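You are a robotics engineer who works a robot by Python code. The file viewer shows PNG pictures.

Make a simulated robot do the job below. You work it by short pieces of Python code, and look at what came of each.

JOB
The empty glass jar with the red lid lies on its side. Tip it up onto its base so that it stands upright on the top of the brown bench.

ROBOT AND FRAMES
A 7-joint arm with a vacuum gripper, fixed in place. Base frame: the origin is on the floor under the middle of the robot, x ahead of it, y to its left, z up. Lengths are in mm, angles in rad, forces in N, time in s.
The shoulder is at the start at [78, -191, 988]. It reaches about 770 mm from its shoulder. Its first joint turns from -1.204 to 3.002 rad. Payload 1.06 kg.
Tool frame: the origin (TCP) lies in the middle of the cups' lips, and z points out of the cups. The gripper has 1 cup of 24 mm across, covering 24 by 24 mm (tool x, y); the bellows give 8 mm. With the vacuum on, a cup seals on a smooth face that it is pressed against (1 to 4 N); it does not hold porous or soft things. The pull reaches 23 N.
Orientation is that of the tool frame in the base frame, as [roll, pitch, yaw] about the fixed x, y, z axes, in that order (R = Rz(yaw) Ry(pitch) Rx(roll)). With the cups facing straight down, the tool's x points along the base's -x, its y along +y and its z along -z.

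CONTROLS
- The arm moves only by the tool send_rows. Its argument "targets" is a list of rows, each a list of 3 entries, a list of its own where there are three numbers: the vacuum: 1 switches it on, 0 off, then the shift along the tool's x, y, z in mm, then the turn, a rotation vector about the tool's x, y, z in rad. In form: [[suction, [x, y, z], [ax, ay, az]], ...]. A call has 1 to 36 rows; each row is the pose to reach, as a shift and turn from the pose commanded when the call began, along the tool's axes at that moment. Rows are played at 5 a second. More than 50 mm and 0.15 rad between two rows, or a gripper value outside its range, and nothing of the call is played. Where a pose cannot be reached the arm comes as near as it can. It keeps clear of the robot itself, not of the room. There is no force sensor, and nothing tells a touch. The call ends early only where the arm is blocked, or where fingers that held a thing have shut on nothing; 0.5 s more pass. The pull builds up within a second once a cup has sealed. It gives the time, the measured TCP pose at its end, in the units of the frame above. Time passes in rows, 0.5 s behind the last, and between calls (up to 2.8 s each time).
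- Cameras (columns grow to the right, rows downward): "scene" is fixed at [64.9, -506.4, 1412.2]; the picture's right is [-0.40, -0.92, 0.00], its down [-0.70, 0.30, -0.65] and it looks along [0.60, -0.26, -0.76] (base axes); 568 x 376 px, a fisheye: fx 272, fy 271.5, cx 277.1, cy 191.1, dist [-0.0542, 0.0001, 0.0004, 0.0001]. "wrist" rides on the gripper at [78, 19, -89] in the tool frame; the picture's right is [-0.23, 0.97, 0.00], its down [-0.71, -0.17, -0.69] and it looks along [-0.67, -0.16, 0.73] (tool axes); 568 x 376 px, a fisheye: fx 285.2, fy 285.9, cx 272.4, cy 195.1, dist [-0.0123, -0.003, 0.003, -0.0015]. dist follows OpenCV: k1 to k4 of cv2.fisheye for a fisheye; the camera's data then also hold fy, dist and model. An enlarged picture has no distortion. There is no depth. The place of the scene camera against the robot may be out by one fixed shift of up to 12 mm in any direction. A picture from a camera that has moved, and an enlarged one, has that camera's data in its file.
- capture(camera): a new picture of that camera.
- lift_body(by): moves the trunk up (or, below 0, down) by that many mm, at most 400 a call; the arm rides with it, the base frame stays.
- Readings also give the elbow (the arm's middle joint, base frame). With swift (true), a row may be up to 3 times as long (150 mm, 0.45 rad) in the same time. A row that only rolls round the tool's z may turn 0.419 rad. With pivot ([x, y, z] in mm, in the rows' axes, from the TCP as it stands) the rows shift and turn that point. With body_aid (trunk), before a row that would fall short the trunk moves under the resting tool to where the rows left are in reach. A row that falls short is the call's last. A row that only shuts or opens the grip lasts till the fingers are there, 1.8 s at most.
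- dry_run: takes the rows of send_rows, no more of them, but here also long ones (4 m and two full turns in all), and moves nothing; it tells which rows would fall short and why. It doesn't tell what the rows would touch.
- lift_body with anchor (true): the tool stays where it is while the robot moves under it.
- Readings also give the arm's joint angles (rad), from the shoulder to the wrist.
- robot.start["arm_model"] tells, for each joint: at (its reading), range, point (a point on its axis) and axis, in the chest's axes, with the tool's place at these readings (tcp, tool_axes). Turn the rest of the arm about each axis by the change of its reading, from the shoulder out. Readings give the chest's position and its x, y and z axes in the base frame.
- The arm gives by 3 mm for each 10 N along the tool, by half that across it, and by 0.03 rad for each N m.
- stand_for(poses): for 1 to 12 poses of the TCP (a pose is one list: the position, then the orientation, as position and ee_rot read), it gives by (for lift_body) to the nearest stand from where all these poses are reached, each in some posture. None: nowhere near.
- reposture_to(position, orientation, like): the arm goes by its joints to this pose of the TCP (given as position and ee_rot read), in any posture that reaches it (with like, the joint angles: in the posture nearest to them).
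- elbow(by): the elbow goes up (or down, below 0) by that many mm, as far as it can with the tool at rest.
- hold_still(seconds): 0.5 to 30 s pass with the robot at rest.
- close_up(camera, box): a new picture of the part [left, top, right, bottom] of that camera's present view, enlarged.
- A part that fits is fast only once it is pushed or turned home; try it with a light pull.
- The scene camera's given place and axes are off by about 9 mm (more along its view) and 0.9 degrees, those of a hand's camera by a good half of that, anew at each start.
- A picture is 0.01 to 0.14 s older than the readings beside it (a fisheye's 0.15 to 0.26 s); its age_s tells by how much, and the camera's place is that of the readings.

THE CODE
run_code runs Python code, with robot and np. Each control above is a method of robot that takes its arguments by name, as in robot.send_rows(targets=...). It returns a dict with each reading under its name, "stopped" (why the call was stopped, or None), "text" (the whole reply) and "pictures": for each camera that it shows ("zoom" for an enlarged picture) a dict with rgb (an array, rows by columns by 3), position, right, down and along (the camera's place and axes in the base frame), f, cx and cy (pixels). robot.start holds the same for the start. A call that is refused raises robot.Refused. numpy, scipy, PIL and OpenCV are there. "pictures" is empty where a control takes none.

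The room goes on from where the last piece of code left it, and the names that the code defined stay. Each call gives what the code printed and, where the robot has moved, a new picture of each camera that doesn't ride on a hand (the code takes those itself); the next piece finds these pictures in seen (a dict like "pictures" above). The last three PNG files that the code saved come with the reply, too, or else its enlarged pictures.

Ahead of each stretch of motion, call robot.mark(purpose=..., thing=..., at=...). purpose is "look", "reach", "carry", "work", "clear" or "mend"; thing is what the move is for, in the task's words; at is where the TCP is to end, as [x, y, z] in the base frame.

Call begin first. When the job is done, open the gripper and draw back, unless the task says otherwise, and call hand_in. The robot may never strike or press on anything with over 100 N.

Request:
begin()

```text
The code runs in /workdir/runs/start0.
time: 0.0
position: [258.8, -303.3, 1178.4]
ee_rot: [3.141, 0.001, 3.14]
joint angles: [0.939, 2.466, 0.154, 1.567, -0.627, 2.011, -3.011]
elbow: [27.6, -376.2, 1221.1]
trunk travel left (down, up): [-280.0, 212.0]
chest position: [61.3, -0.8, 999.5]
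chest axes: [[0.829, 0.0002, -0.5593], [-0.0002, 1.0, 0.0], [0.5593, 0.0001, 0.829]]
at 0 s; pictures: scene
```

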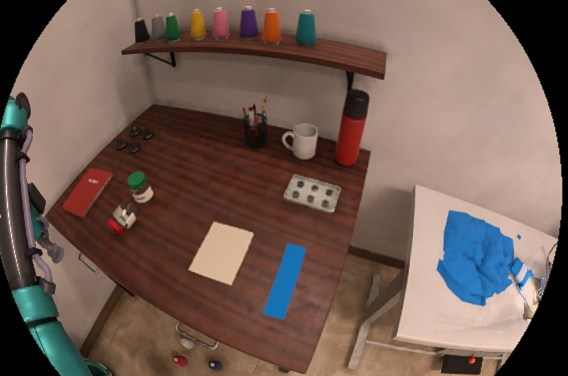

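```python
print({k:v for k,v in robot.start.items() if k not in('pictures',)})
from PIL import Image
for k,v in robot.start['pictures'].items(): print(k,{a:b for a,b in v.items() if a!='rgb'})
z=robot.close_up(camera='scene',box=[80,160,180,250])
print(z['text']); Z0=z['pictures']['zoom']; print({a:b for a,b in Z0.items() if a!='rgb'})
Image.fromarray(Z0['rgb']).save('z0.png')
w=robot.capture(camera='wrist'); W0=w['pictures']['wrist']; print({a:b for a,b in W0.items() if a!='rgb'})
Image.fromarray(W0['rgb']).resize((1136,752),Image.LANCZOS).save('w0.png')
S0=robot.capture(camera='scene')['pictures']['scene']
Image.fromarray(S0['rgb']).resize((1136,752),Image.LANCZOS).save('s0.png')
```

```text
{'stopped': None, 'text': 'time: 0.0\nposition: [258.8, -303.3, 1178.4]\nee_rot: [3.141, 0.001, 3.14]\njoint angles: [0.939, 2.466, 0.154, 1.567, -0.627, 2.011, -3.011]\nelbow: [27.6, -376.2, 1221.1]\ntrunk travel left (down, up): [-280.0, 212.0]\nchest position: [61.3, -0.8, 999.5]\nchest axes: [[0.829, 0.0002, -0.5593], [-0.0002, 1.0, 0.0], [0.5593, 0.0001, 0.829]]', 'time': 0.0, 'position': [258.8, -303.3, 1178.4], 'ee_rot': [3.141, 0.001, 3.14], 'joint angles': [0.939, 2.466, 0.154, 1.567, -0.627, 2.011, -3.011], 'elbow': [27.6, -376.2, 1221.1], 'trunk travel left (down, up)': [-280.0, 212.0], 'chest position': [61.3, -0.8, 999.5], 'chest axes': [[0.829, 0.0002, -0.5593], [-0.0002, 1.0, 0.0], [0.5593, 0.0001, 0.829]], 'arm_model': {'at': [0.93881, 2.4658, 0.15376, 1.56696, -0.62588, 2.00992, -3.00999], 'range': [[-1.15192, 2.96706], [-0.40143, 2.56563], [-2.56563, 2.56563], [0.03491, 2.51327], [-2.86234, 2.86234], [-2.00713, 2.00713], [-3.00197, 3.00197]], 'point': [[20.0, -124.4, 0.0], [20.0, -191.4, 0.0], [-37.0, -248.0, 41.7], [-155.3, -376.7, 163.5], [-128.5, -384.2, 252.9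], [-39.5, -303.2, 410.6], [-8.6, -303.2, 365.1]], 'axis': [[0.0, -1.0, 0.0], [-0.5907, 0.0, -0.8069], [-0.6295, -0.6256, 0.4609], [-0.5892, 0.771, 0.2417], [0.5041, 0.117, 0.8557], [-0.1076, 0.9916, -0.0722], [0.5613, 0.0006, -0.8276]], 'slides': [False, False, False, False, False, False, False], 'tcp': [63.2, -303.1, 259.2], 'tool_axes': [[-0.8276, 0.0017, -0.5613], [0.001, 1.0, 0.0015], [0.5613, 0.0006, -0.8276]]}}
scene {'position': array([  64.9, -506.4, 1412.2]), 'right': array([-0.3966, -0.918 ,  0.    ]), 'down': array([-0.6953,  0.3004, -0.653 ]), 'along': array([ 0.5995, -0.259 , -0.7574]), 'f': 272.0, 'cx': 277.1, 'cy': 191.1, 'fy': 271.5, 'dist': array([-0.0542,  0.0001,  0.0004,  0.0001]), 'model': 'fisheye', 'age_s': 0.198}
wrist {'position': array([ 179.3, -283.3, 1268.2]), 'right': array([0.2373, 0.9714, 0.0018]), 'down': array([ 0.7066, -0.1738,  0.686 ]), 'along': array([ 0.6667, -0.1616, -0.7276]), 'f': 285.2, 'cx': 272.4, 'cy': 195.1, 'fy': 285.9, 'dist': array([-0.0123, -0.003 ,  0.003 , -0.0015]), 'model': 'fisheye', 'age_s': 0.209}
3.63 times; it has an f, cx and cy of its own
{'position': array([  64.9, -506.4, 1412.2]), 'right': array([-0.3966, -0.918 ,  0.    ]), 'down': array([-0.6953,  0.3004, -0.653 ]), 'along': array([ 0.5995, -0.259 , -0.7574]), 'f': 987.0, 'cx': 939.3, 'cy': 216.1, 'age_s': 0.198}
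{'position': array([ 179.3, -283.3, 1268.2]), 'right': array([0.2373, 0.9714, 0.0018]), 'down': array([ 0.7066, -0.1738,  0.686 ]), 'along': array([ 0.6667, -0.1616, -0.7276]), 'f': 285.2, 'cx': 272.4, 'cy': 195.1, 'fy': 285.9, 'dist': array([-0.0123, -0.003 ,  0.003 , -0.0015]), 'model': 'fisheye', 'age_s': 0.209}
at 0 s; pictures: z0.png, w0.png, s0.png
```

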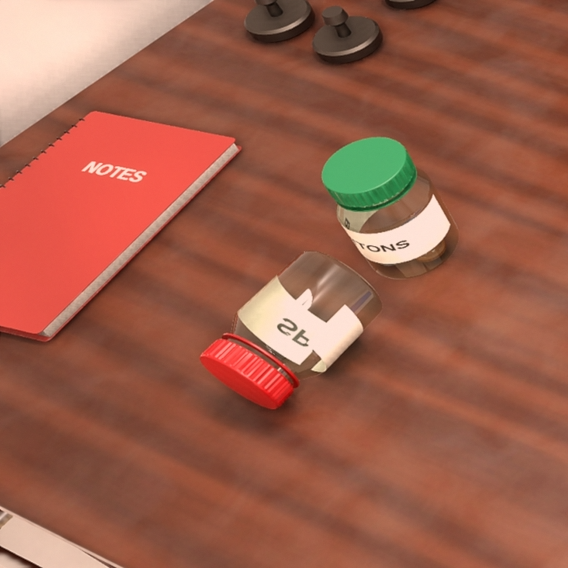

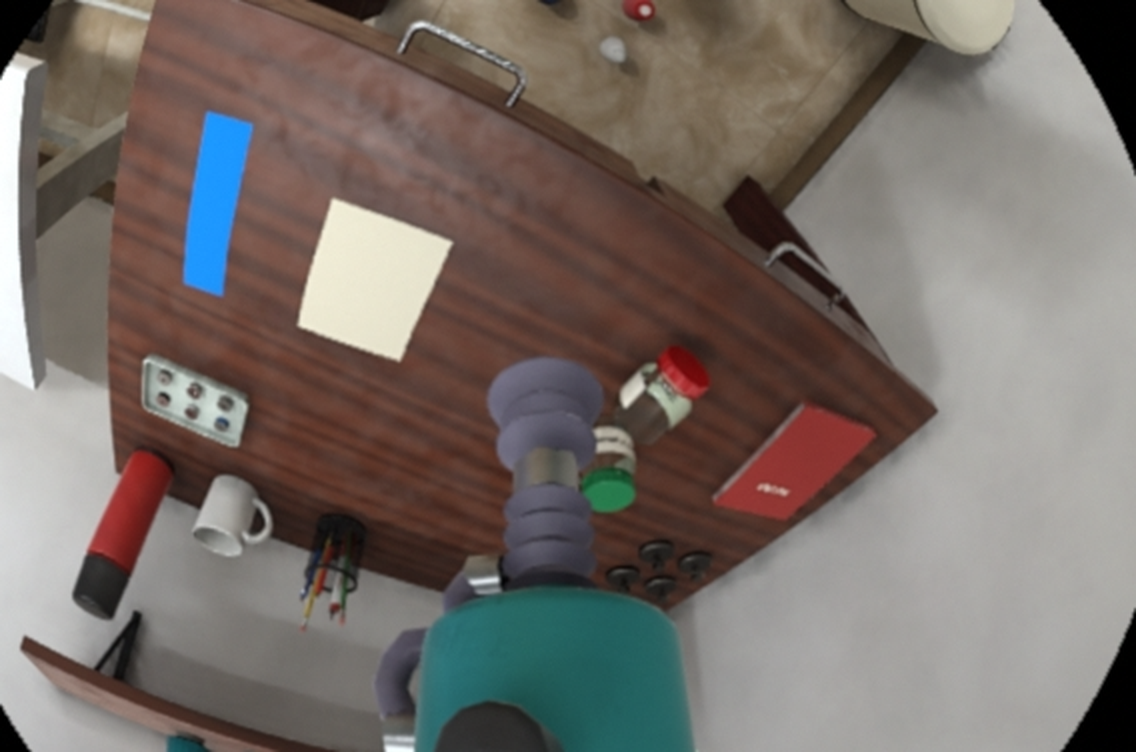

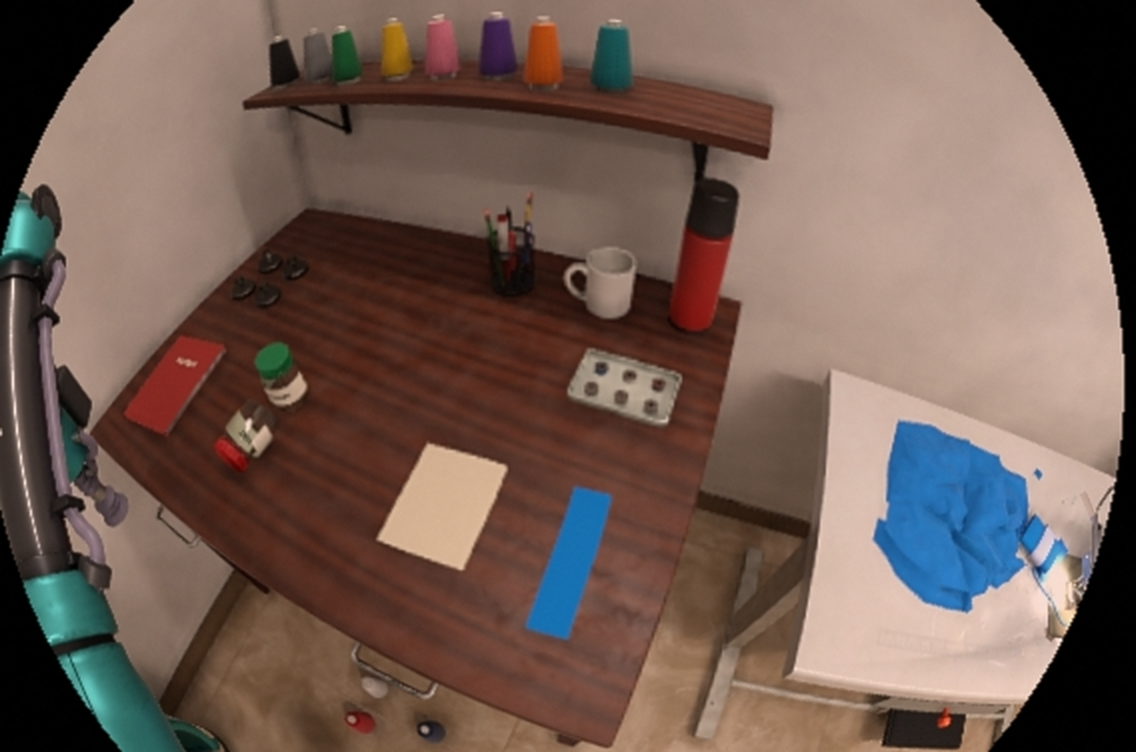

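```python
import cv2
from scipy.spatial.transform import Rotation as Rot
from scipy.optimize import least_squares
def zoom(cam,box,name=None):
    z=robot.close_up(camera=cam,box=box); Z=z['pictures']['zoom']
    if name: Image.fromarray(Z['rgb']).save(name)
    print(z['text'],Z['rgb'].shape,Z['f'],Z['cx'],Z['cy'],Z['along'])
    return Z
def ray(P,u,v):
    if P.get('model')=='fisheye':
        K=np.array([[P['f'],0,P['cx']],[0,P['fy'],P['cy']],[0,0,1.]])
        x,y=cv2.fisheye.undistortPoints(np.array([[[u,v]]],float),K,np.array(P['dist'],float))[0,0]
    else: x,y=(u-P['cx'])/P['f'],(v-P['cy'])/P['f']
    d=x*np.array(P['right'])+y*np.array(P['down'])+np.array(P['along'])
    return np.array(P['position'],float),d/np.linalg.norm(d)
def proj(P,X):
    X=np.atleast_2d(X)-P['position']
    c=np.stack([X@P['right'],X@P['down'],X@P['along']],1)
    if P.get('model')=='fisheye':
        r=np.hypot(c[:,0],c[:,1]); th=np.arctan2(r,c[:,2]); k=P['dist']
        td=th*(1+k[0]*th**2+k[1]*th**4+k[2]*th**6+k[3]*th**8)
        return np.stack([P['cx']+P['f']*td*c[:,0]/r,P['cy']+P['fy']*td*c[:,1]/r],1)
    return np.stack([P['cx']+P['f']*c[:,0]/c[:,2],P['cy']+P['f']*c[:,1]/c[:,2]],1)
def tri(*rs):
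    A=np.zeros((3,3));b=np.zeros(3)
    for o,d in rs:
        M=np.eye(3)-np.outer(d,d);A+=M;b+=M@o
    X=np.linalg.solve(A,b)
    return X.round(1),[round(np.linalg.norm(np.cross(X-o,d)),1) for o,d in rs]
def onz(r,z):
    o,d=r; return o+d*(z-o[2])/d[2]
pairs={'paperA':((428,443),(401,361)),'paperB':((507,465),(298,326)),'paperC':((463,569),(332,199)),'paperD':((377,538),(453,242)),
'blueA':((574,487),(222,296)),'blueB':((611,493),(184,285)),'blueC':((569,638),(207,111)),'blueD':((527,628),(253,123)),
'note1':((225,345),(714,501)),'note2':((165,432),(806,404)),'note3':((126,412),(876,433)),'note4':((181,337),(787,520)),'corner':((92,432),(937,410))}
for k,(a,b) in pairs.items():
    print(k,tri(ray(S0,a[0]/2-.25,a[1]/2-.25),ray(W0,b[0]/2-.25,b[1]/2-.25)))
Z1=zoom('scene',[97,192,149,244],'z1.png')
ZW=zoom('wrist',[280,160,380,265],'zw.png')
```

```text
paperA (array([ 494.9, -510. ,  836.9]), [np.float64(3.7), np.float64(3.7)])
paperB (array([ 422.5, -594.7,  839.6]), [np.float64(4.3), np.float64(4.3)])
paperC (array([ 310. , -498.8,  839.1]), [np.float64(4.5), np.float64(4.5)])
paperD (array([ 380.8, -412.5,  840.8]), [np.float64(3.0), np.float64(3.0)])
blueA (array([ 362.7, -658.9,  839.1]), [np.float64(5.8), np.float64(5.8)])
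blueB (array([ 336.3, -696.3,  839.2]), [np.float64(5.5), np.float64(5.5)])
blueC (array([ 191.8, -577.2,  832.9]), [np.float64(5.5), np.float64(5.5)])
blueD (array([ 220.4, -540.3,  832.9]), [np.float64(5.6), np.float64(5.6)])
note1 (array([ 820.2, -207.6,  843.4]), [np.float64(2.3), np.float64(2.3)])
note2 (array([ 643.3, -102.2,  861.5]), [np.float64(3.0), np.float64(3.0)])
note3 (array([746.1,  15.1, 843.4]), [np.float64(3.7), np.float64(3.7)])
note4 (array([896.1, -99.6, 846.7]), [np.float64(0.5), np.float64(0.5)])
corner (array([747. , 120.6, 829.7]), [np.float64(4.9), np.float64(4.9)])
6.79 times; it has an f, cx and cy of its own (568, 568, 3) 1847.9 1521.7 56.4 [ 0.5995 -0.259  -0.7574]
5.06 times; it has an f, cx and cy of its own (568, 568, 3) 1444.1 -28.9 187.3 [ 0.6667 -0.1616 -0.7276]
at 0 s; pictures: z1.png, zw.png
```

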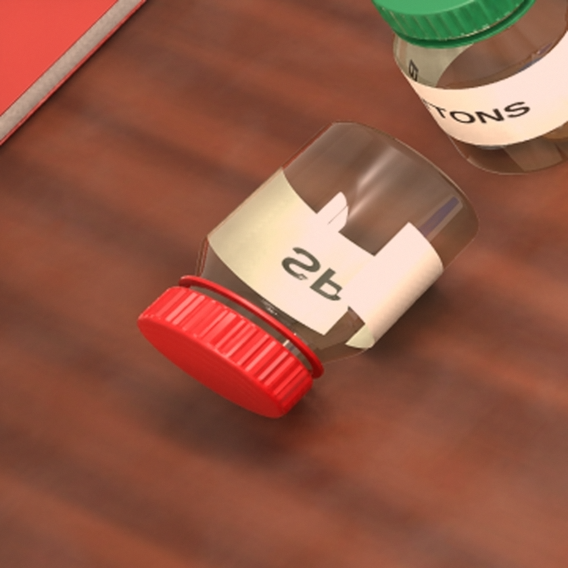

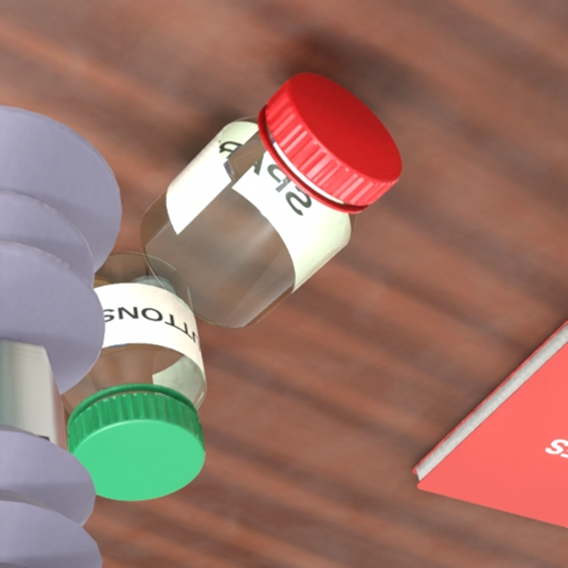

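```python
print('lid',tri(ray(Z1,211,369),ray(ZW,345,127)))
print('green lid',tri(ray(Z0,364,165),ray(ZW,138,460)))
print('label corner',tri(ray(Z1,411,222),ray(ZW,178,234)))
for z in (860,870,880):
    print(z,'lid',onz(ray(Z1,211,369),z).round(),onz(ray(ZW,345,127),z).round())
    print(' lid ends',onz(ray(Z1,138,320),z).round(),onz(ray(Z1,284,416),z).round(),onz(ray(ZW,295,76),z).round(),onz(ray(ZW,399,178),z).round())
    print(' base',onz(ray(Z1,333,124),z).round(),onz(ray(Z1,478,228),z).round(),onz(ray(ZW,143,222),z).round(),onz(ray(ZW,250,324),z).round())
for p in [(92,432),(612,746),(741,302),(309,209)]: print(onz(ray(S0,p[0]/2,p[1]/2),837).round())
Z2=zoom('scene',[0,160,100,290],'z2.png')
```

```text
lid (array([ 535.9, -233.7,  879.5]), [np.float64(2.0), np.float64(2.0)])
green lid (array([ 649.8, -330.5,  926.2]), [np.float64(1.8), np.float64(1.8)])
label corner (array([ 569.5, -298.8,  884.7]), [np.float64(2.3), np.float64(2.3)])
860 lid [ 550. -225.  860.] [ 557. -231.  860.]
 lid ends [ 583. -200.  860.] [ 521. -248.  860.] [ 528. -247.  860.] [ 588. -212.  860.]
 base [ 651. -264.  860.] [ 577. -312.  860.] [ 588. -312.  860.] [ 660. -277.  860.]
870 lid [ 542. -230.  870.] [ 547. -232.  870.]
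 lid ends [ 573. -206.  870.] [ 512. -252.  870.] [ 519. -248.  870.] [ 578. -214.  870.]
 base [ 640. -269.  870.] [ 568. -316.  870.] [ 578. -311.  870.] [ 648. -278.  870.]
880 lid [ 533. -235.  880.] [ 538. -233.  880.]
 lid ends [ 564. -212.  880.] [ 504. -257.  880.] [ 510. -249.  880.] [ 568. -216.  880.]
 base [ 630. -273.  880.] [ 559. -319.  880.] [ 568. -311.  880.] [ 636. -278.  880.]
[744. 117. 837.]
[  53. -565.  837.]
[  560. -1068.   837.]
[1233. -392.  837.]
0.88 times; it has an f, cx and cy of its own (568, 568, 3) 240.5 515.6 52.0 [ 0.5995 -0.259  -0.7574]
at 0 s; pictures: z2.png
```

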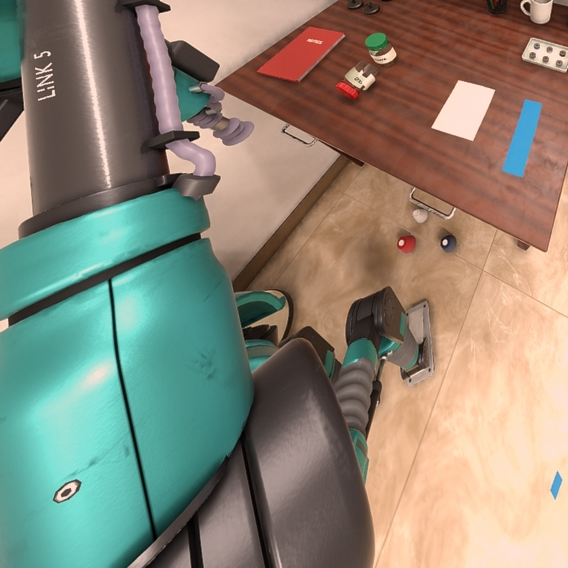

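```python
ZC=zoom('wrist',[212,165,332,305],'zc.png')
ZG=zoom('scene',[5,175,85,275],'zg.png')
ZC2=zoom('wrist',[170,170,376,376],'zc2.png')
```

```text
3.83 times; it has an f, cx and cy of its own (568, 568, 3) 1093.4 285.6 117.0 [ 0.6667 -0.1616 -0.7276]
0.93 times; it has an f, cx and cy of its own (568, 568, 3) 252.2 540.8 26.9 [ 0.5995 -0.259  -0.7574]
2.23 times; it has an f, cx and cy of its own (568, 568, 3) 635.1 281.9 64.3 [ 0.6667 -0.1616 -0.7276]
at 0 s; pictures: zc.png, zg.png, zc2.png
```

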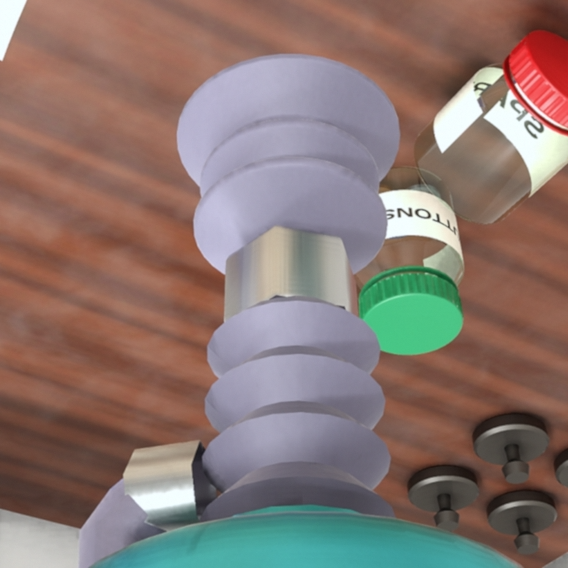

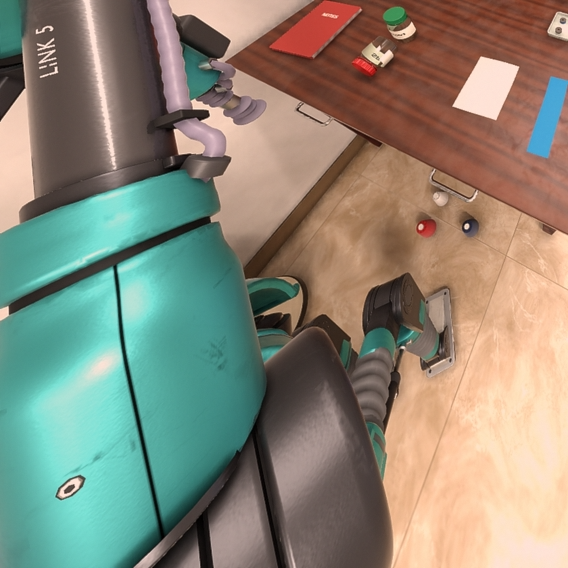

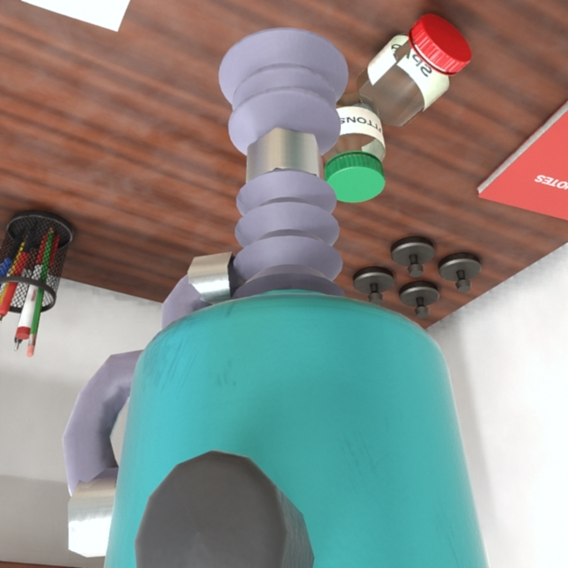

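```python
def Rof(r): return Rot.from_euler('xyz',r['ee_rot']).as_matrix()
st=robot.start; R0=Rof(st); p0=np.array(st['position'])
print('tcp in ZC',proj(ZC,p0),'in ZG',proj(ZG,p0))
a=np.linspace(0,2*np.pi,200); lip=p0+12*np.outer(np.cos(a),R0[:,0])+12*np.outer(np.sin(a),R0[:,1])
q=proj(ZC,lip); print(q.min(0),q.max(0)); q=proj(ZG,lip); print(q.min(0),q.max(0))
# jar silhouettes
sil={'Z1':(Z1,[(208,236),(282,167),(325,128),(375,344),(443,268),(470,238)]),
     'ZW':(ZW,[(222,128),(166,190),(148,210),(347,243),(294,291),(262,318)])}
def res(x,zc):
    c=np.array([x[0],-277,zc]); u=np.array([np.cos(x[1]),np.sin(x[1]),0]); out=[]
    for P,pts in sil.values():
        for p in pts:
            o,d=ray(P,*p); n=np.cross(d,u); n/=np.linalg.norm(n); out.append(abs((c-o)@n)-x[2])
    return out
for zc in (868,873,878):
    s=least_squares(res,[580,-.78,36],args=(zc,)); print(zc,s.x,np.round(s.fun,1))
AM=st['arm_model']; qa=np.array(AM['at']); PT=np.array(AM['point']); AX=np.array(AM['axis']); AX/=np.linalg.norm(AX,axis=1)[:,None]; RG=np.array(AM['range'])
def fk(q,rd=st):
    C=np.array(rd['chest axes']).T; c=np.array(rd['chest position'])
    R=np.eye(3);t=np.zeros(3);pts=[]
    for i in range(7):
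        pts.append(c+C@(R@PT[i]+t))
        Ri=Rot.from_rotvec(AX[i]*(q[i]-qa[i])).as_matrix()
        t=t+R@(PT[i]-Ri@PT[i]); R=R@Ri
    return c+C@(R@np.array(AM['tcp'])+t), C@R@np.array(AM['tool_axes']).T, np.array(pts)
print(fk(st['joint angles']))
```

```text
tcp in ZC [[279.08590691  99.44327394]] in ZG [[264.89470383 109.52492076]]
[170.8787015   13.88084499] [387.21568693 174.16980401]
[249.13610359  97.69467375] [280.06727379 122.15132144]
868 [592.57290745  -0.7663308   31.39900595] [-0.6 -1.3 -2.1  1.5  1.2  1.2 -0.8 -1.2 -1.4  1.6  1.3  0.6]
873 [586.52816265  -0.7677453   31.05719824] [-1.  -1.8 -2.5  2.1  1.8  1.7 -1.3 -1.7 -1.9  1.9  1.7  1. ]
878 [580.48375516  -0.77212094  30.71300685] [-1.5 -2.1 -2.8  2.7  2.3  2.2 -1.7 -2.3 -2.5  2.2  2.1  1.4]
(array([ 258.52460113, -303.99528595, 1179.04990069]), array([[-1.00001794e+00,  8.07455965e-04,  1.81066012e-03],
       [ 8.14876732e-04,  1.00000110e+00, -7.80779068e-04],
       [-1.81235982e-03, -7.28245820e-04, -1.00001668e+00]]), array([[  77.90488   , -125.196     ,  988.314     ],
       [  77.91828   , -192.196     ,  988.314     ],
       [  53.98294841, -248.7891077 , 1054.76950193],
       [  24.01782886, -377.46179858, 1221.92907316],
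       [  96.22062539, -384.92242775, 1281.07675571],
       [ 258.17966905, -303.8426534 , 1362.00082368],
       [ 258.31294369, -303.91860195, 1306.99891339]]))
at 0 s; pictures: none, as the robot has not moved
```

```python
CA=np.arctan2(19,78)
def frame(z,camdir):
    z=np.array(z,float);z/=np.linalg.norm(z);c=np.array(camdir,float);c-=z*(c@z);c/=np.linalg.norm(c)
    return np.stack([c,np.cross(z,c),z],1)@Rot.from_rotvec([0,0,-CA]).as_matrix()
def ik(p,R,q0,w=1.0,ez=None,rd=st):
    def f(q):
        pp,RR,pts=fk(q,rd)
        r=[*(pp-p),*(300*Rot.from_matrix(RR@R.T).as_rotvec()),*(w*(q-q0))]
        if ez is not None: r.append(.02*(pts[3][2]-ez))
        return r
    s=least_squares(f,np.clip(q0,RG[:,0]+.021,RG[:,1]-.021),bounds=(RG[:,0]+.02,RG[:,1]-.02))
    return s.x,np.linalg.norm(s.fun[:6])
th=-0.768; u=np.array([np.cos(th),np.sin(th),0])
Rg=frame([0,0,-1],-u); pg=np.array([580,-270,902.])
nin=np.array([.702,-.712,0]); e0=np.array([53,-565,0.])
def path(pa,Ra,pb,Rb,n):
    rv=Rot.from_matrix(Rb@Ra.T).as_rotvec()
    return [(pa+(pb-pa)*s,Rot.from_rotvec(rv*s).as_matrix()@Ra) for s in np.arange(1,n+1)/n]
q=np.array(st['joint angles'])
for p,R in path(p0,R0,pg,Rg,10): q,e=ik(p,R,q)
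qg=q;print('grip',q.round(2),e,fk(q)[2][3].round())
def rows(poses,pc,Rc,s):
    return [[s,(Rc.T@(p-pc)).round(2).tolist(),Rot.from_matrix(Rc.T@R).as_rotvec().round(5).tolist()] for p,R in poses]
print(robot.dry_run(targets=rows(path(p0,R0,pg,Rg,12),p0,R0,0))['text'])
for jc in [(530,-260),(490,-310)]:
  for dd in (45,20,0,-20,-45):
    d=np.array([np.cos(np.radians(dd)),np.sin(np.radians(dd)),0]); Rp=frame(d,[0,0,1]); pp=np.array([*jc,882.])-31*d
    q=qg.copy();mx=0
    for s in np.linspace(0,1,13)[1:]:
        R=Rot.from_rotvec([0,0,s*(np.radians(dd)-(th+np.pi))]).as_matrix()@Rot.from_rotvec(np.cross([0,0,1],u)*s*np.pi/2).as_matrix()@Rg
        q,e=ik(pg+(pp-pg)*s+[0,0,80*np.sin(np.pi*s)],R,q);mx=max(mx,e)
    pts=fk(q)[2]
    print(jc,dd,q.round(2),round(mx,1),round(e,1),'elbow',pts[3].round(),round((pts[3]-e0)@nin),'wrist',pts[5].round(),round((pts[5]-e0)@nin),'jar',round((np.array([*jc,0])-e0)@nin),np.abs(R-Rp).max().round(3))
```

```text
grip [-0.42  2.55  0.7   1.   -0.9   1.43 -2.47] 0.009033336652191581 [ 310. -346. 1108.]
every row is in reach
(530, -260) 45 [-0.88  1.61  1.01  2.08  0.89  0.45 -2.98] 0.0 0.0 elbow [ 116. -493.  976.] -7 wrist [ 379. -411.  882.] 119 jar 118 0.0
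(530, -260) 20 [-0.02  1.94 -0.05  2.03 -1.26 -0.78 -0.48] 0.0 0.0 elbow [ 164. -474. 1059.] 13 wrist [ 329. -333.  882.] 29 jar 118 0.0
(530, -260) 0 [-1.13  1.68  1.8   2.39 -2.84  0.93  1.13] 61.4 61.4 elbow [ 140. -489.  985.] 7 wrist [ 319. -271.  947.] -23 jar 118 0.0
(530, -260) -20 [-0.32  2.55  0.64  2.35 -2.84  1.75  2.08] 23.2 21.2 elbow [ 298. -347. 1128.] 17 wrist [ 330. -178.  902.] -81 jar 118 0.0
(530, -260) -45 [-0.57  2.55  0.93  2.08 -2.71  1.99  1.92] 29.5 29.5 elbow [ 326. -342. 1077.] 33 wrist [ 384. -132.  895.] -75 jar 118 0.0
(490, -310) 45 [-0.33  1.38  0.49  1.97  0.32  0.57 -2.51] 0.0 0.0 elbow [  58. -491.  942.] -49 wrist [ 339. -461.  882.] 127 jar 125 0.0
(490, -310) 20 [ 0.05  0.98  0.31  2.12 -0.72  0.06 -1.68] 0.0 0.0 elbow [  18. -448.  837.] -108 wrist [ 289. -383.  882.] 36 jar 125 0.0
(490, -310) 0 [ 0.29  0.64  0.52  2.34 -2.54  0.6  -0.01] 0.0 0.0 elbow [  33. -383.  757.] -144 wrist [ 276. -310.  882.] -25 jar 125 0.0
(490, -310) -20 [ 0.59 -0.21  0.56  2.45 -2.84  0.83 -0.63] 0.0 0.0 elbow [ 101. -144.  690.] -266 wrist [ 289. -237.  882.] -68 jar 125 0.0
(490, -310) -45 [-0.4   2.55  0.67  2.24 -2.63  1.99  2.14] 16.5 16.5 elbow [ 308. -347. 1111.] 24 wrist [ 343. -171.  892.] -77 jar 125 0.0
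at 0 s; pictures: scene
```

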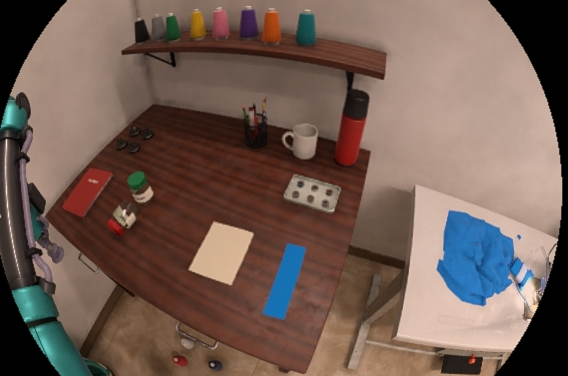

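```python
def ease(s): return s*s*(3-2*s)
def epath(pa,Ra,pb,Rb,n):
    rv=Rot.from_matrix(Rb@Ra.T).as_rotvec()
    return [(pa+(pb-pa)*s,Rot.from_rotvec(rv*s).as_matrix()@Ra) for s in ease(np.arange(1,n+1)/n)]
pc,Rc=p0.copy(),R0.copy()
def go(poses,s,**k):
    global pc,Rc,last
    last=robot.send_rows(targets=rows(poses,pc,Rc,s),**k); pc,Rc=poses[-1]; print(last['text']); return last
robot.mark(purpose='reach',thing='glass jar with the red lid',at=[576,-261,897])
r1=go(epath(pc,Rc,np.array([576,-261,965.]),Rg,14),0)
W1=robot.capture(camera='wrist')['pictures']['wrist']; Image.fromarray(W1['rgb']).resize((1136,752),Image.LANCZOS).save('w1.png')
S1=robot.capture(camera='scene')['pictures']['scene']; Image.fromarray(S1['rgb']).resize((1136,752),Image.LANCZOS).save('s1.png')
```

```text
time: 3.3
position: [576.9, -261.2, 965.8]
ee_rot: [3.141, -0.005, 2.613]
joint angles: [-0.384, 2.56, 0.852, 0.895, -0.967, 1.618, -2.463]
elbow: [308.0, -339.3, 1123.5]
joints allow a turn about the tool's z of: [5.411, -0.524]
trunk travel left (down, up): [-280.0, 212.0]
chest position: [61.5, -0.8, 999.0]
chest axes: [[0.8287, 0.0, -0.5597], [0.0, 1.0, 0.0], [0.5597, 0.0, 0.8287]]
at 3 s; pictures: scene, w1.png, s1.png
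```

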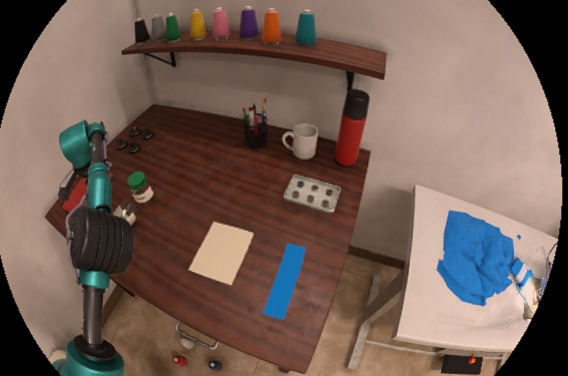

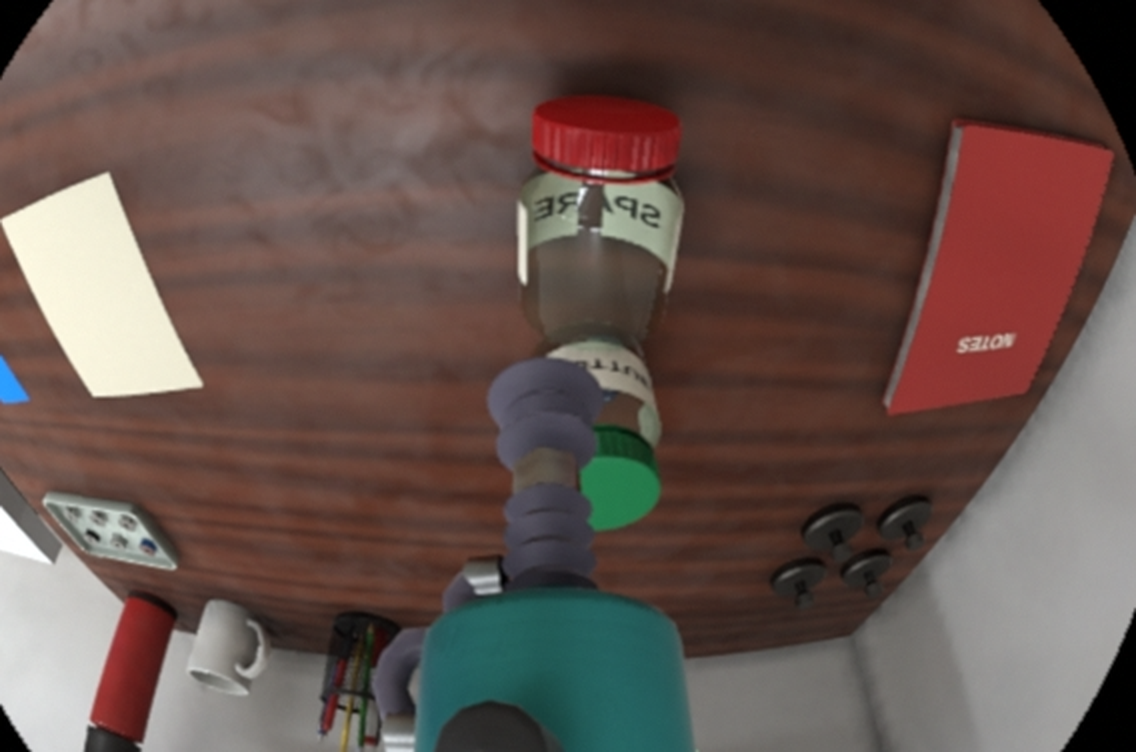

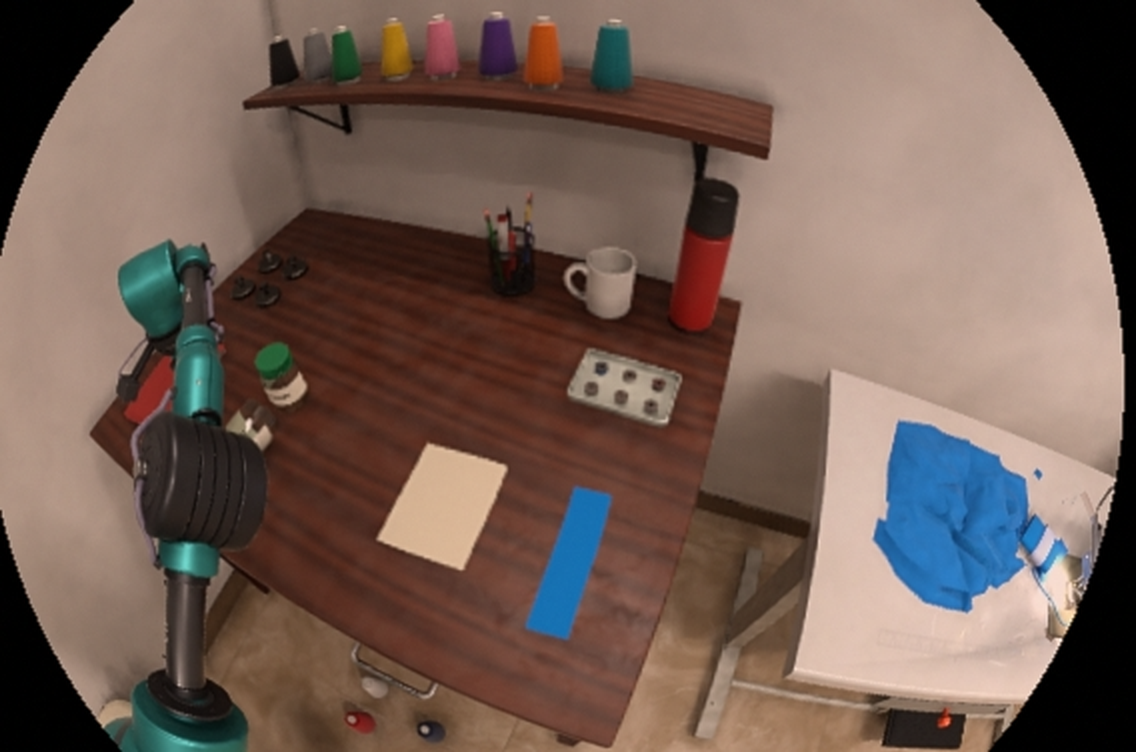

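```python
ZW1=zoom('wrist',[225,38,375,188],'zw1.png')
ZS1=zoom('scene',[50,110,130,210],'zs1.png')
ZN1=zoom('wrist',[420,50,566,215],'zn1.png')
w1p={'paperA':(203,386),'paperB':(93,396),'paperC':(1,220),'paperD':(108,172),'blueA':(29,400),'note1':(889,415),'note2':(958,118),'note3':(1113,151),'note4':(1028,392)}
h=lambda a:(a[0]/2-.25,a[1]/2-.25)
for k,c in w1p.items():
    a,b=pairs[k]; print(k,tri(ray(W0,*h(b)),ray(W1,*h(c))),tri(ray(S0,*h(a)),ray(W1,*h(c))))
```

```text
3.18 times; it has an f, cx and cy of its own (568, 568, 3) 908.3 175.9 590.5 [ 0.4923 -0.4711 -0.7319]
3.22 times; it has an f, cx and cy of its own (568, 568, 3) 876.6 1106.3 438.3 [ 0.5995 -0.259  -0.7574]
0.88 times; it has an f, cx and cy of its own (568, 568, 3) 251.2 29.2 538.4 [ 0.4923 -0.4711 -0.7319]
paperA (array([ 522.1, -527.3,  807.2]), [np.float64(0.5), np.float64(0.5)]) (array([ 516.9, -513.2,  812.3]), [np.float64(7.4), np.float64(7.4)])
paperB (array([ 445.9, -620. ,  807.8]), [np.float64(0.1), np.float64(0.1)]) (array([ 442.7, -602.5,  812.2]), [np.float64(7.9), np.float64(7.9)])
paperC (array([ 325.6, -518.2,  804.9]), [np.float64(0.5), np.float64(0.5)]) (array([ 325. , -503.6,  809.7]), [np.float64(9.2), np.float64(9.2)])
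paperD (array([ 401.9, -425. ,  804.9]), [np.float64(0.9), np.float64(0.9)]) (array([ 400.4, -412.7,  811.5]), [np.float64(8.4), np.float64(8.4)])
blueA (array([ 383. , -689.4,  808.9]), [np.float64(0.8), np.float64(0.8)]) (array([ 380. , -670.8,  811.7]), [np.float64(10.1), np.float64(10.1)])
note1 (array([ 845.3, -205.5,  825.9]), [np.float64(1.6), np.float64(1.6)]) (array([ 824.3, -205.8,  842.8]), [np.float64(0.3), np.float64(0.3)])
note2 (array([694. , -83.5, 811.5]), [np.float64(1.8), np.float64(1.8)]) (array([ 657.1, -102. ,  856.4]), [np.float64(7.1), np.float64(7.1)])
note3 (array([791.3,  39. , 804.3]), [np.float64(0.3), np.float64(0.3)]) (array([837.8,  82.7, 766.7]), [np.float64(5.5), np.float64(5.5)])
note4 (array([1072. ,  -54.7,  744.3]), [np.float64(0.4), np.float64(0.4)]) (array([ 885.3, -105.5,  851.5]), [np.float64(2.0), np.float64(2.0)])
at 3 s; pictures: zw1.png, zs1.png, zn1.png
```

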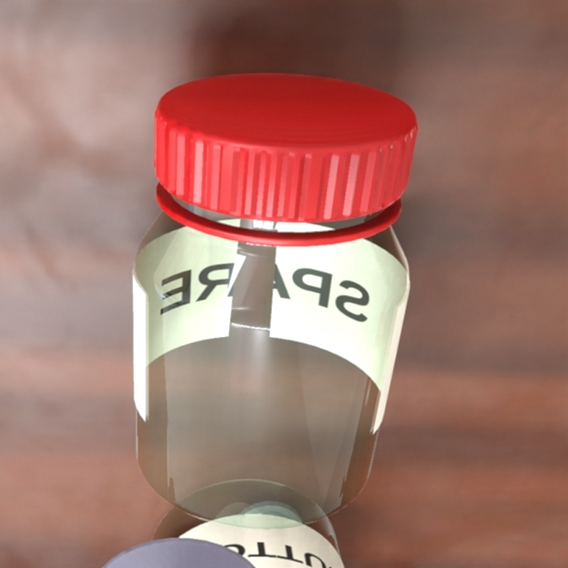

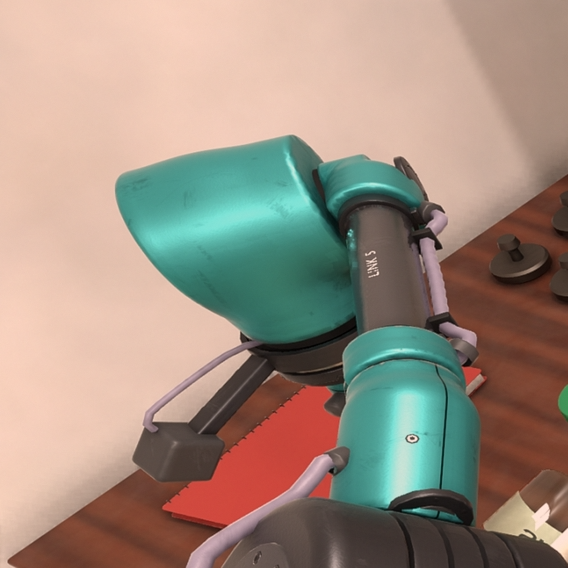

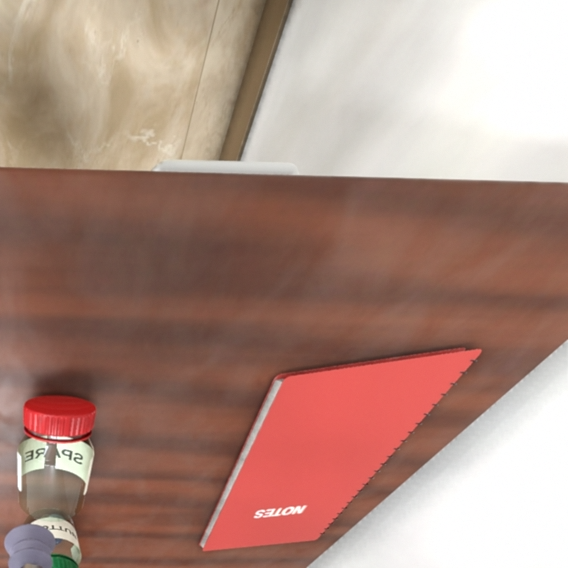

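```python
from scipy.ndimage import map_coordinates, gaussian_filter
def edge_pts(P,a,b,ch,n=25,w=3.0):
    img=ch(P['rgb'].astype(float)); da=ray(P,*a)[1]; db=ray(P,*b)[1]; out=[]
    for s in np.linspace(.12,.88,n):
        m=proj(P,P['position']+100*(da*(1-s)+db*s))[0]; m2=proj(P,P['position']+100*(da*(1-s-.01)+db*(s+.01)))[0]
        t=(m2-m)/np.linalg.norm(m2-m); nn=np.array([-t[1],t[0]]); ts=np.linspace(-w,w,61)
        pr=map_coordinates(img,[m[1]+ts*nn[1],m[0]+ts*nn[0]],order=3,mode='nearest'); g=np.abs(np.gradient(pr)); g=np.clip(g-.5*g.max(),0,None)
        out.append(m+nn*(g@ts)/g.sum())
    return np.array(out)
def quad(P,cs,ch):
    ns=[]
    for i in range(4):
        e=edge_pts(P,cs[i],cs[(i+1)%4],ch); D=np.array([ray(P,*x)[1] for x in e]); ns.append(np.linalg.svd(D)[2][-1])
    o=[]
    for i in range(4):
        d=np.cross(ns[i-1],ns[i]); d*=np.sign(d@P['along']); o.append(proj(P,P['position']+100*d)[0])
    return np.array(o)
lum=lambda I:I[...,1]; blu=lambda I:I[...,2]
obs=[] # (view, name, uv, sigma)
V={'S0':S0,'W0':W0,'W1':W1,'Z0':Z0,'Z1':Z1,'ZW':ZW,'ZW1':ZW1,'ZC':ZC,'ZN1':ZN1,'ZG':ZG,'ZC2':ZC2}
for v,idx in (('S0',0),('W0',1)):
    for nm,ch in (('paper',lum),('blue',blu)):
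        c=quad(V[v],[h(pairs[nm+k][idx]) for k in 'ABCD'],ch)
        for k,x in zip('ABCD',c): obs.append((v,nm+k,x,.3))
c=quad(W1,[h(w1p['paper'+k]) for k in 'ABCD'],lum); print(c*2+.5)
for k,x in zip('ABCD',c): obs.append(('W1','paper'+k,x,.3))
obs+=[('W1','blueA',h((29,400)),.7),('S0','corner',h((90,432)),1),('W0','corner',h((937,410)),1),
('S0','far',h((309,209)),1),('W0','far',h((668,609)),1),('W1','far',h((850,636)),1),
('Z0','n1',(236,139),2),('ZW','n1',(417,486),2.5),('ZN1','n1',(202,551),1),('ZC2','n1',(479,196),1.5),
('Z0','n2',(40,333),2),('ZN1','n2',(281,378),1),
('Z0','gl',(364,165),1.5),('ZW','gl',(138,460),2),('ZC','gl',(412,323),2),
('Z1','lc',(411,222),3),('ZW','lc',(178,234),2.5),('ZW1','lc',(146,421),2),
('Z1','lid',(211,369),4),('ZW','lid',(345,127),3),('ZW1','lid',(287,108),3),
('S0','bob',h((601,366)),1),('W0','bob',h((222,425)),1),('W1','bob',h((146,549)),1)]
TP={'W0':(p0,R0),'ZW':(p0,R0),'ZC':(p0,R0),'ZC2':(p0,R0)}
for k in('W1','ZW1','ZN1'): TP[k]=(np.array(r1['position']),Rof(r1))
def corr(P,x,Rt=None):
    Q=dict(P); Rt=np.eye(3) if Rt is None else Rt
    dR=Rot.from_rotvec(Rt@x[3:6]).as_matrix(); Q['position']=P['position']+Rt@x[:3]
    for k in('right','down','along'): Q[k]=dR@P[k]
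    return Q
def cam(v,x): return corr(V[v],x[6:12],TP[v][1]) if v in TP else corr(V[v],x[:6])
lipobs=[(177,135),(184,105),(205,81),(240,62),(290,54),(335,60),(370,79),(392,105),(400,135),(393,163),(184,164)]
def BA(usecup,verbose=True):
    names=sorted({o[1] for o in obs}); X0=[tri(*[ray(V[o[0]],*o[2]) for o in obs if o[1]==n])[0] for n in names]
    def f(x):
        X=dict(zip(names,x[13:].reshape(-1,3))); r=[]; C={v:cam(v,x) for v in V}
        for v,n,uv,s in obs: r+=list((proj(C[v],X[n])[0]-uv)/s)
        for n in names:
            if n.startswith(('paper','blue','corner','far')): r.append((X[n][2]-x[12])/.4)
        r+=list(x[:3]/9)+list(x[3:6]/.012)+list(x[6:9]/3.5)+list(x[9:12]/.007)
        if usecup:
            for uv in lipobs:
                o,d=ray(C['ZC'],*uv); o=R0.T@(o-p0); d=R0.T@d; X_=o+d*(-.5-o[2])/d[2]; r.append((np.hypot(*X_[:2])-12)/.7)
        return np.array(r)
    s=least_squares(f,np.r_[np.zeros(12),810,np.ravel(X0)],loss='soft_l1',x_scale='jac')
    sd=np.sqrt(np.diag(np.linalg.inv(s.jac.T@s.jac)))
    print('cost',round(s.cost,1),s.x[:13].round(3),'\nsd',sd[:13].round(3))
    if verbose:
        print({n:x.round(1).tolist() for n,x in zip(names,s.x[13:].reshape(-1,3))})
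        print([(o[0],o[1],r.round(1).tolist()) for o,r in zip(obs,s.fun[:2*len(obs)].reshape(-1,2)) if np.abs(r).max()>1.5])
    return s.x
np.set_printoptions(suppress=True,linewidth=160)
xa=BA(False); xb=BA(True)
```

```text
[[203.39570106 386.95873276]
 [ 92.46630501 398.36051126]
 [ -0.71106595 219.48476469]
 [108.83248977 170.40578246]]
cost 43.5 [ -3.439 -18.527   4.523  -0.001  -0.001  -0.003   1.484  -0.772   0.648  -0.009   0.004   0.011 800.166] 
sd [4.423 4.647 4.9   0.006 0.006 0.006 3.33  2.873 3.425 0.004 0.003 0.006 3.837]
{'blueA': [376.2, -691.7, 800.3], 'blueB': [343.0, -731.6, 800.2], 'blueC': [190.4, -596.4, 800.1], 'blueD': [223.7, -556.8, 800.1], 'bob': [541.5, -809.9, 812.9], 'corner': [784.7, 142.9, 800.2], 'far': [1323.3, -393.7, 800.2], 'gl': [694.1, -337.6, 890.3], 'lc': [607.1, -302.4, 844.9], 'lid': [578.6, -228.0, 831.1], 'n1': [869.0, -207.7, 809.1], 'n2': [692.1, -89.3, 819.8], 'paperA': [518.3, -530.7, 800.1], 'paperB': [439.6, -624.5, 800.3], 'paperC': [318.6, -515.9, 800.2], 'paperD': [397.4, -422.8, 800.0]}
[('S0', 'corner', [0.6, 1.8]), ('S0', 'far', [-2.2, 0.4]), ('W0', 'far', [-20.4, 12.5])]
cost 44.0 [ -2.745 -18.242   1.642  -0.001   0.     -0.004   0.938  -0.524   3.998  -0.009   0.004   0.011 796.928] 
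sd [3.682 3.533 4.049 0.006 0.006 0.004 1.457 0.409 1.706 0.004 0.002 0.004 2.072]
{'blueA': [376.4, -691.7, 797.0], 'blueB': [343.2, -731.6, 797.0], 'blueC': [190.7, -596.3, 796.9], 'blueD': [224.0, -556.7, 796.9], 'bob': [541.6, -810.0, 809.6], 'corner': [785.1, 142.4, 796.9], 'far': [1322.9, -394.1, 796.9], 'gl': [694.5, -337.8, 887.0], 'lc': [607.6, -302.5, 841.5], 'lid': [579.1, -228.1, 827.8], 'n1': [869.4, -208.0, 805.7], 'n2': [692.5, -89.6, 816.6], 'paperA': [518.6, -530.8, 796.9], 'paperB': [439.9, -624.5, 797.1], 'paperC': [319.0, -515.9, 796.9], 'paperD': [397.8, -422.8, 796.8]}
[('S0', 'corner', [0.6, 1.8]), ('S0', 'far', [-2.2, 0.4]), ('W0', 'far', [-20.3, 12.4])]
at 3 s; pictures: none, as the robot has not moved
```

```python
obs=[o for o in obs if not(o[0]=='W0' and o[1]=='far')]
xb=BA(True,False)
sil['ZW1']=(ZW1,[(133,275),(134,350),(136,420),(137,455),(409,285),(395,355),(379,432),(373,462)])
lidrim={'ZW1':[(160,101),(185,85),(230,75),(290,73),(350,83),(395,101),(416,122)],'ZW':[(310,72),(340,85),(372,112),(394,143),(402,168)],'Z1':[(139,328),(160,356),(195,384),(235,406),(272,417)]}
def jarfit(x):
    C={v:cam(v,x) for v in V}
    def res(y):
        c=y[:3]; u=np.array([np.cos(y[3]),np.sin(y[3]),0]); out=[]
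        for v,(P,pts) in sil.items():
            for p in pts:
                o,d=ray(C[v],*p); n=np.cross(d,u); n/=np.linalg.norm(n); out.append((abs((c-o)@n)-y[4])*(2 if v=='ZW1' else 1))
        for v,pts in lidrim.items():
            for p in pts:
                o,d=ray(C[v],*p); X=o+d*((c-o)@u)/(d@u); out.append(.5*(np.linalg.norm(X-c)-y[5]))
        return out
    s=least_squares(res,[579,-228,830,-.77,33,28],loss='soft_l1'); print(s.x.round(3),np.round(s.fun,1)); return s.x
J=jarfit(xb)
u=np.array([np.cos(J[3]),np.sin(J[3]),0]); v_=np.cross([0,0,1],u)
def overlay(P,c,u,rings,sc=1):
    im=np.ascontiguousarray(cv2.resize(P['rgb'],None,fx=sc,fy=sc,interpolation=cv2.INTER_CUBIC)); e1=np.cross(u,[.1,.2,.9]);e1/=np.linalg.norm(e1);e2=np.cross(u,e1)
    for t,r in rings:
        q=proj(P,c+t*u+r*np.outer(np.cos(a_),e1)+r*np.outer(np.sin(a_),e2))
        for x in q: cv2.circle(im,tuple(((x+.5)*sc-.5).round().astype(int).tolist()),1,(0,255,255),-1)
    return im
a_=np.linspace(0,2*np.pi,60)
rg=[(0,J[5]),(32,J[4]),(62,J[4]),(85,J[4])]
Image.fromarray(np.hstack([overlay(cam(v,xb),J[:3],u,rg) for v in('Z1','ZW','ZW1')])).save('ov.png')
```

```text
cost 12.4 [ -4.532 -17.672  -0.054  -0.     -0.003  -0.005   0.996  -0.577   3.872  -0.011   0.004   0.012 796.386] 
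sd [3.704 3.516 4.031 0.006 0.006 0.004 1.464 0.408 1.717 0.004 0.002 0.004 2.071]
[ 577.531 -227.522  827.944   -0.79    34.323   26.955] [-1.1 -1.4 -1.9  1.   0.1 -0.2  0.  -0.6 -0.8  0.5  0.3 -0.4  0.   0.4  0.1  0.   0.9  0.6 -0.1 -0.3  0.3 -0.8 -1.  -0.9 -1.6 -0.8  1.8  0.1 -0.5 -0.8 -0.4
  0.8  0.1  1.2  3.1  2.   0.3]
at 3 s; pictures: ov.png
```

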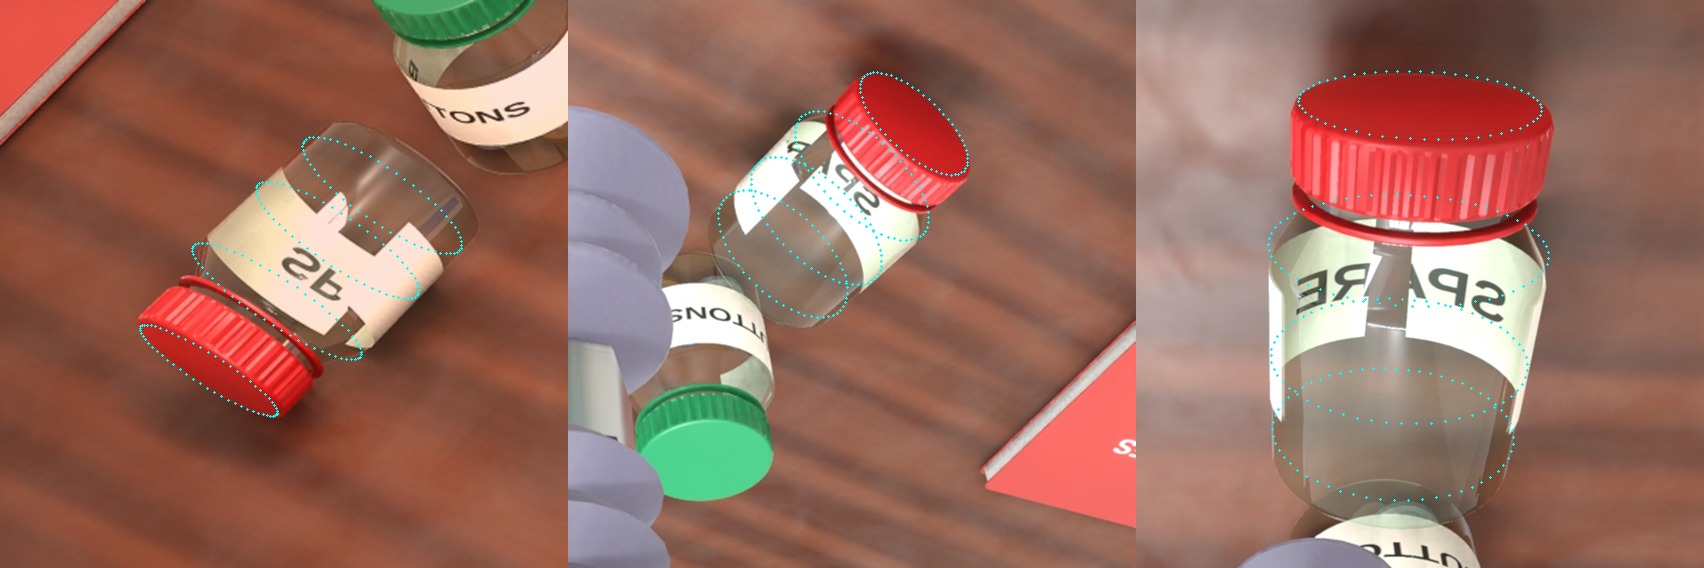

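```python
zt=796.5
Sc=cam('S0',xb)
cs=[onz(ray(Sc,*h(p)),zt) for p in [(90,432),(612,746),(741,302),(309,209)]]; print(np.round(cs))
e0=cs[1]; ed=(cs[0]-cs[1]);ed/=np.linalg.norm(ed); nin=np.array([ed[1],-ed[0],0]); print(nin,'lid from edge',(J[:3]-e0)@nin)
for p in [(5,169),(140,171),(400,178)]: print((onz(ray(cam('ZN1',xb),*p),zt)-e0)@nin)
pg=J[:3]+53*u; pg[2]=863.5; Rg=frame([0,0,-1],-u); print(pg)
d=robot.dry_run(targets=rows(epath(pc,Rc,pg-[0,0,10],Rg,6),pc,Rc,0)); print(d['text'])
if 'every row is in reach' in d['text']:
    robot.mark(purpose='reach',thing='glass jar with the red lid',at=pg.round().tolist())
    r2=go(epath(pc,Rc,pg+[0,0,14],Rg,7),0)
    W2=robot.capture(camera='wrist')['pictures']['wrist']; Image.fromarray(W2['rgb']).resize((1136,752),Image.LANCZOS).save('w2.png')
    ZW2=zoom('wrist',[178,45,368,235],'zw2.png')
    V['ZW2']=ZW2;V['W2']=W2;TP['ZW2']=TP['W2']=(np.array(r2['position']),Rof(r2))
    Image.fromarray(overlay(cam('ZW2',xb),J[:3]+[0,0,1.5],u,[(0,J[5]),(37,J[4]),(53,J[4]),(93,J[4])],2)).save('ov.png')
```

```text
[[  799.   150.   796.]
 [   50.  -586.   796.]
 [  592. -1129.   796.]
 [ 1324.  -406.   796.]]
[ 0.7008368  -0.71332166  0.        ] lid from edge 114.03540357447773
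-1.9615146586142804
-2.6573027015335016
-2.9438548093264023
[ 614.81693829 -265.18878591  863.5       ]
every row is in reach
time: 5.0
position: [612.9, -267.0, 882.1]
ee_rot: [3.137, 0.0, 2.593]
joint angles: [-0.775, 2.562, 1.395, 0.716, -1.407, 1.653, -2.463]
elbow: [341.7, -332.6, 1035.8]
out of reach, approached as far as the arm can: row 7 (row 7: joint 2 at its end (1 is at the shoulder); short by 4.0 mm and 0.0 rad)
joints allow a turn about the tool's z of: [5.411, -0.524]
trunk travel left (down, up): [-280.0, 212.0]
chest position: [61.3, -1.0, 999.4]
chest axes: [[0.829, 0.0001, -0.5593], [0.0, 1.0, 0.0002], [0.5593, -0.0001, 0.829]]
2.58 times; it has an f, cx and cy of its own (568, 568, 3) 734.6 281.9 453.9 [ 0.4848 -0.482  -0.7297]
at 5 s; pictures: scene, w2.png, zw2.png, ov.png
```

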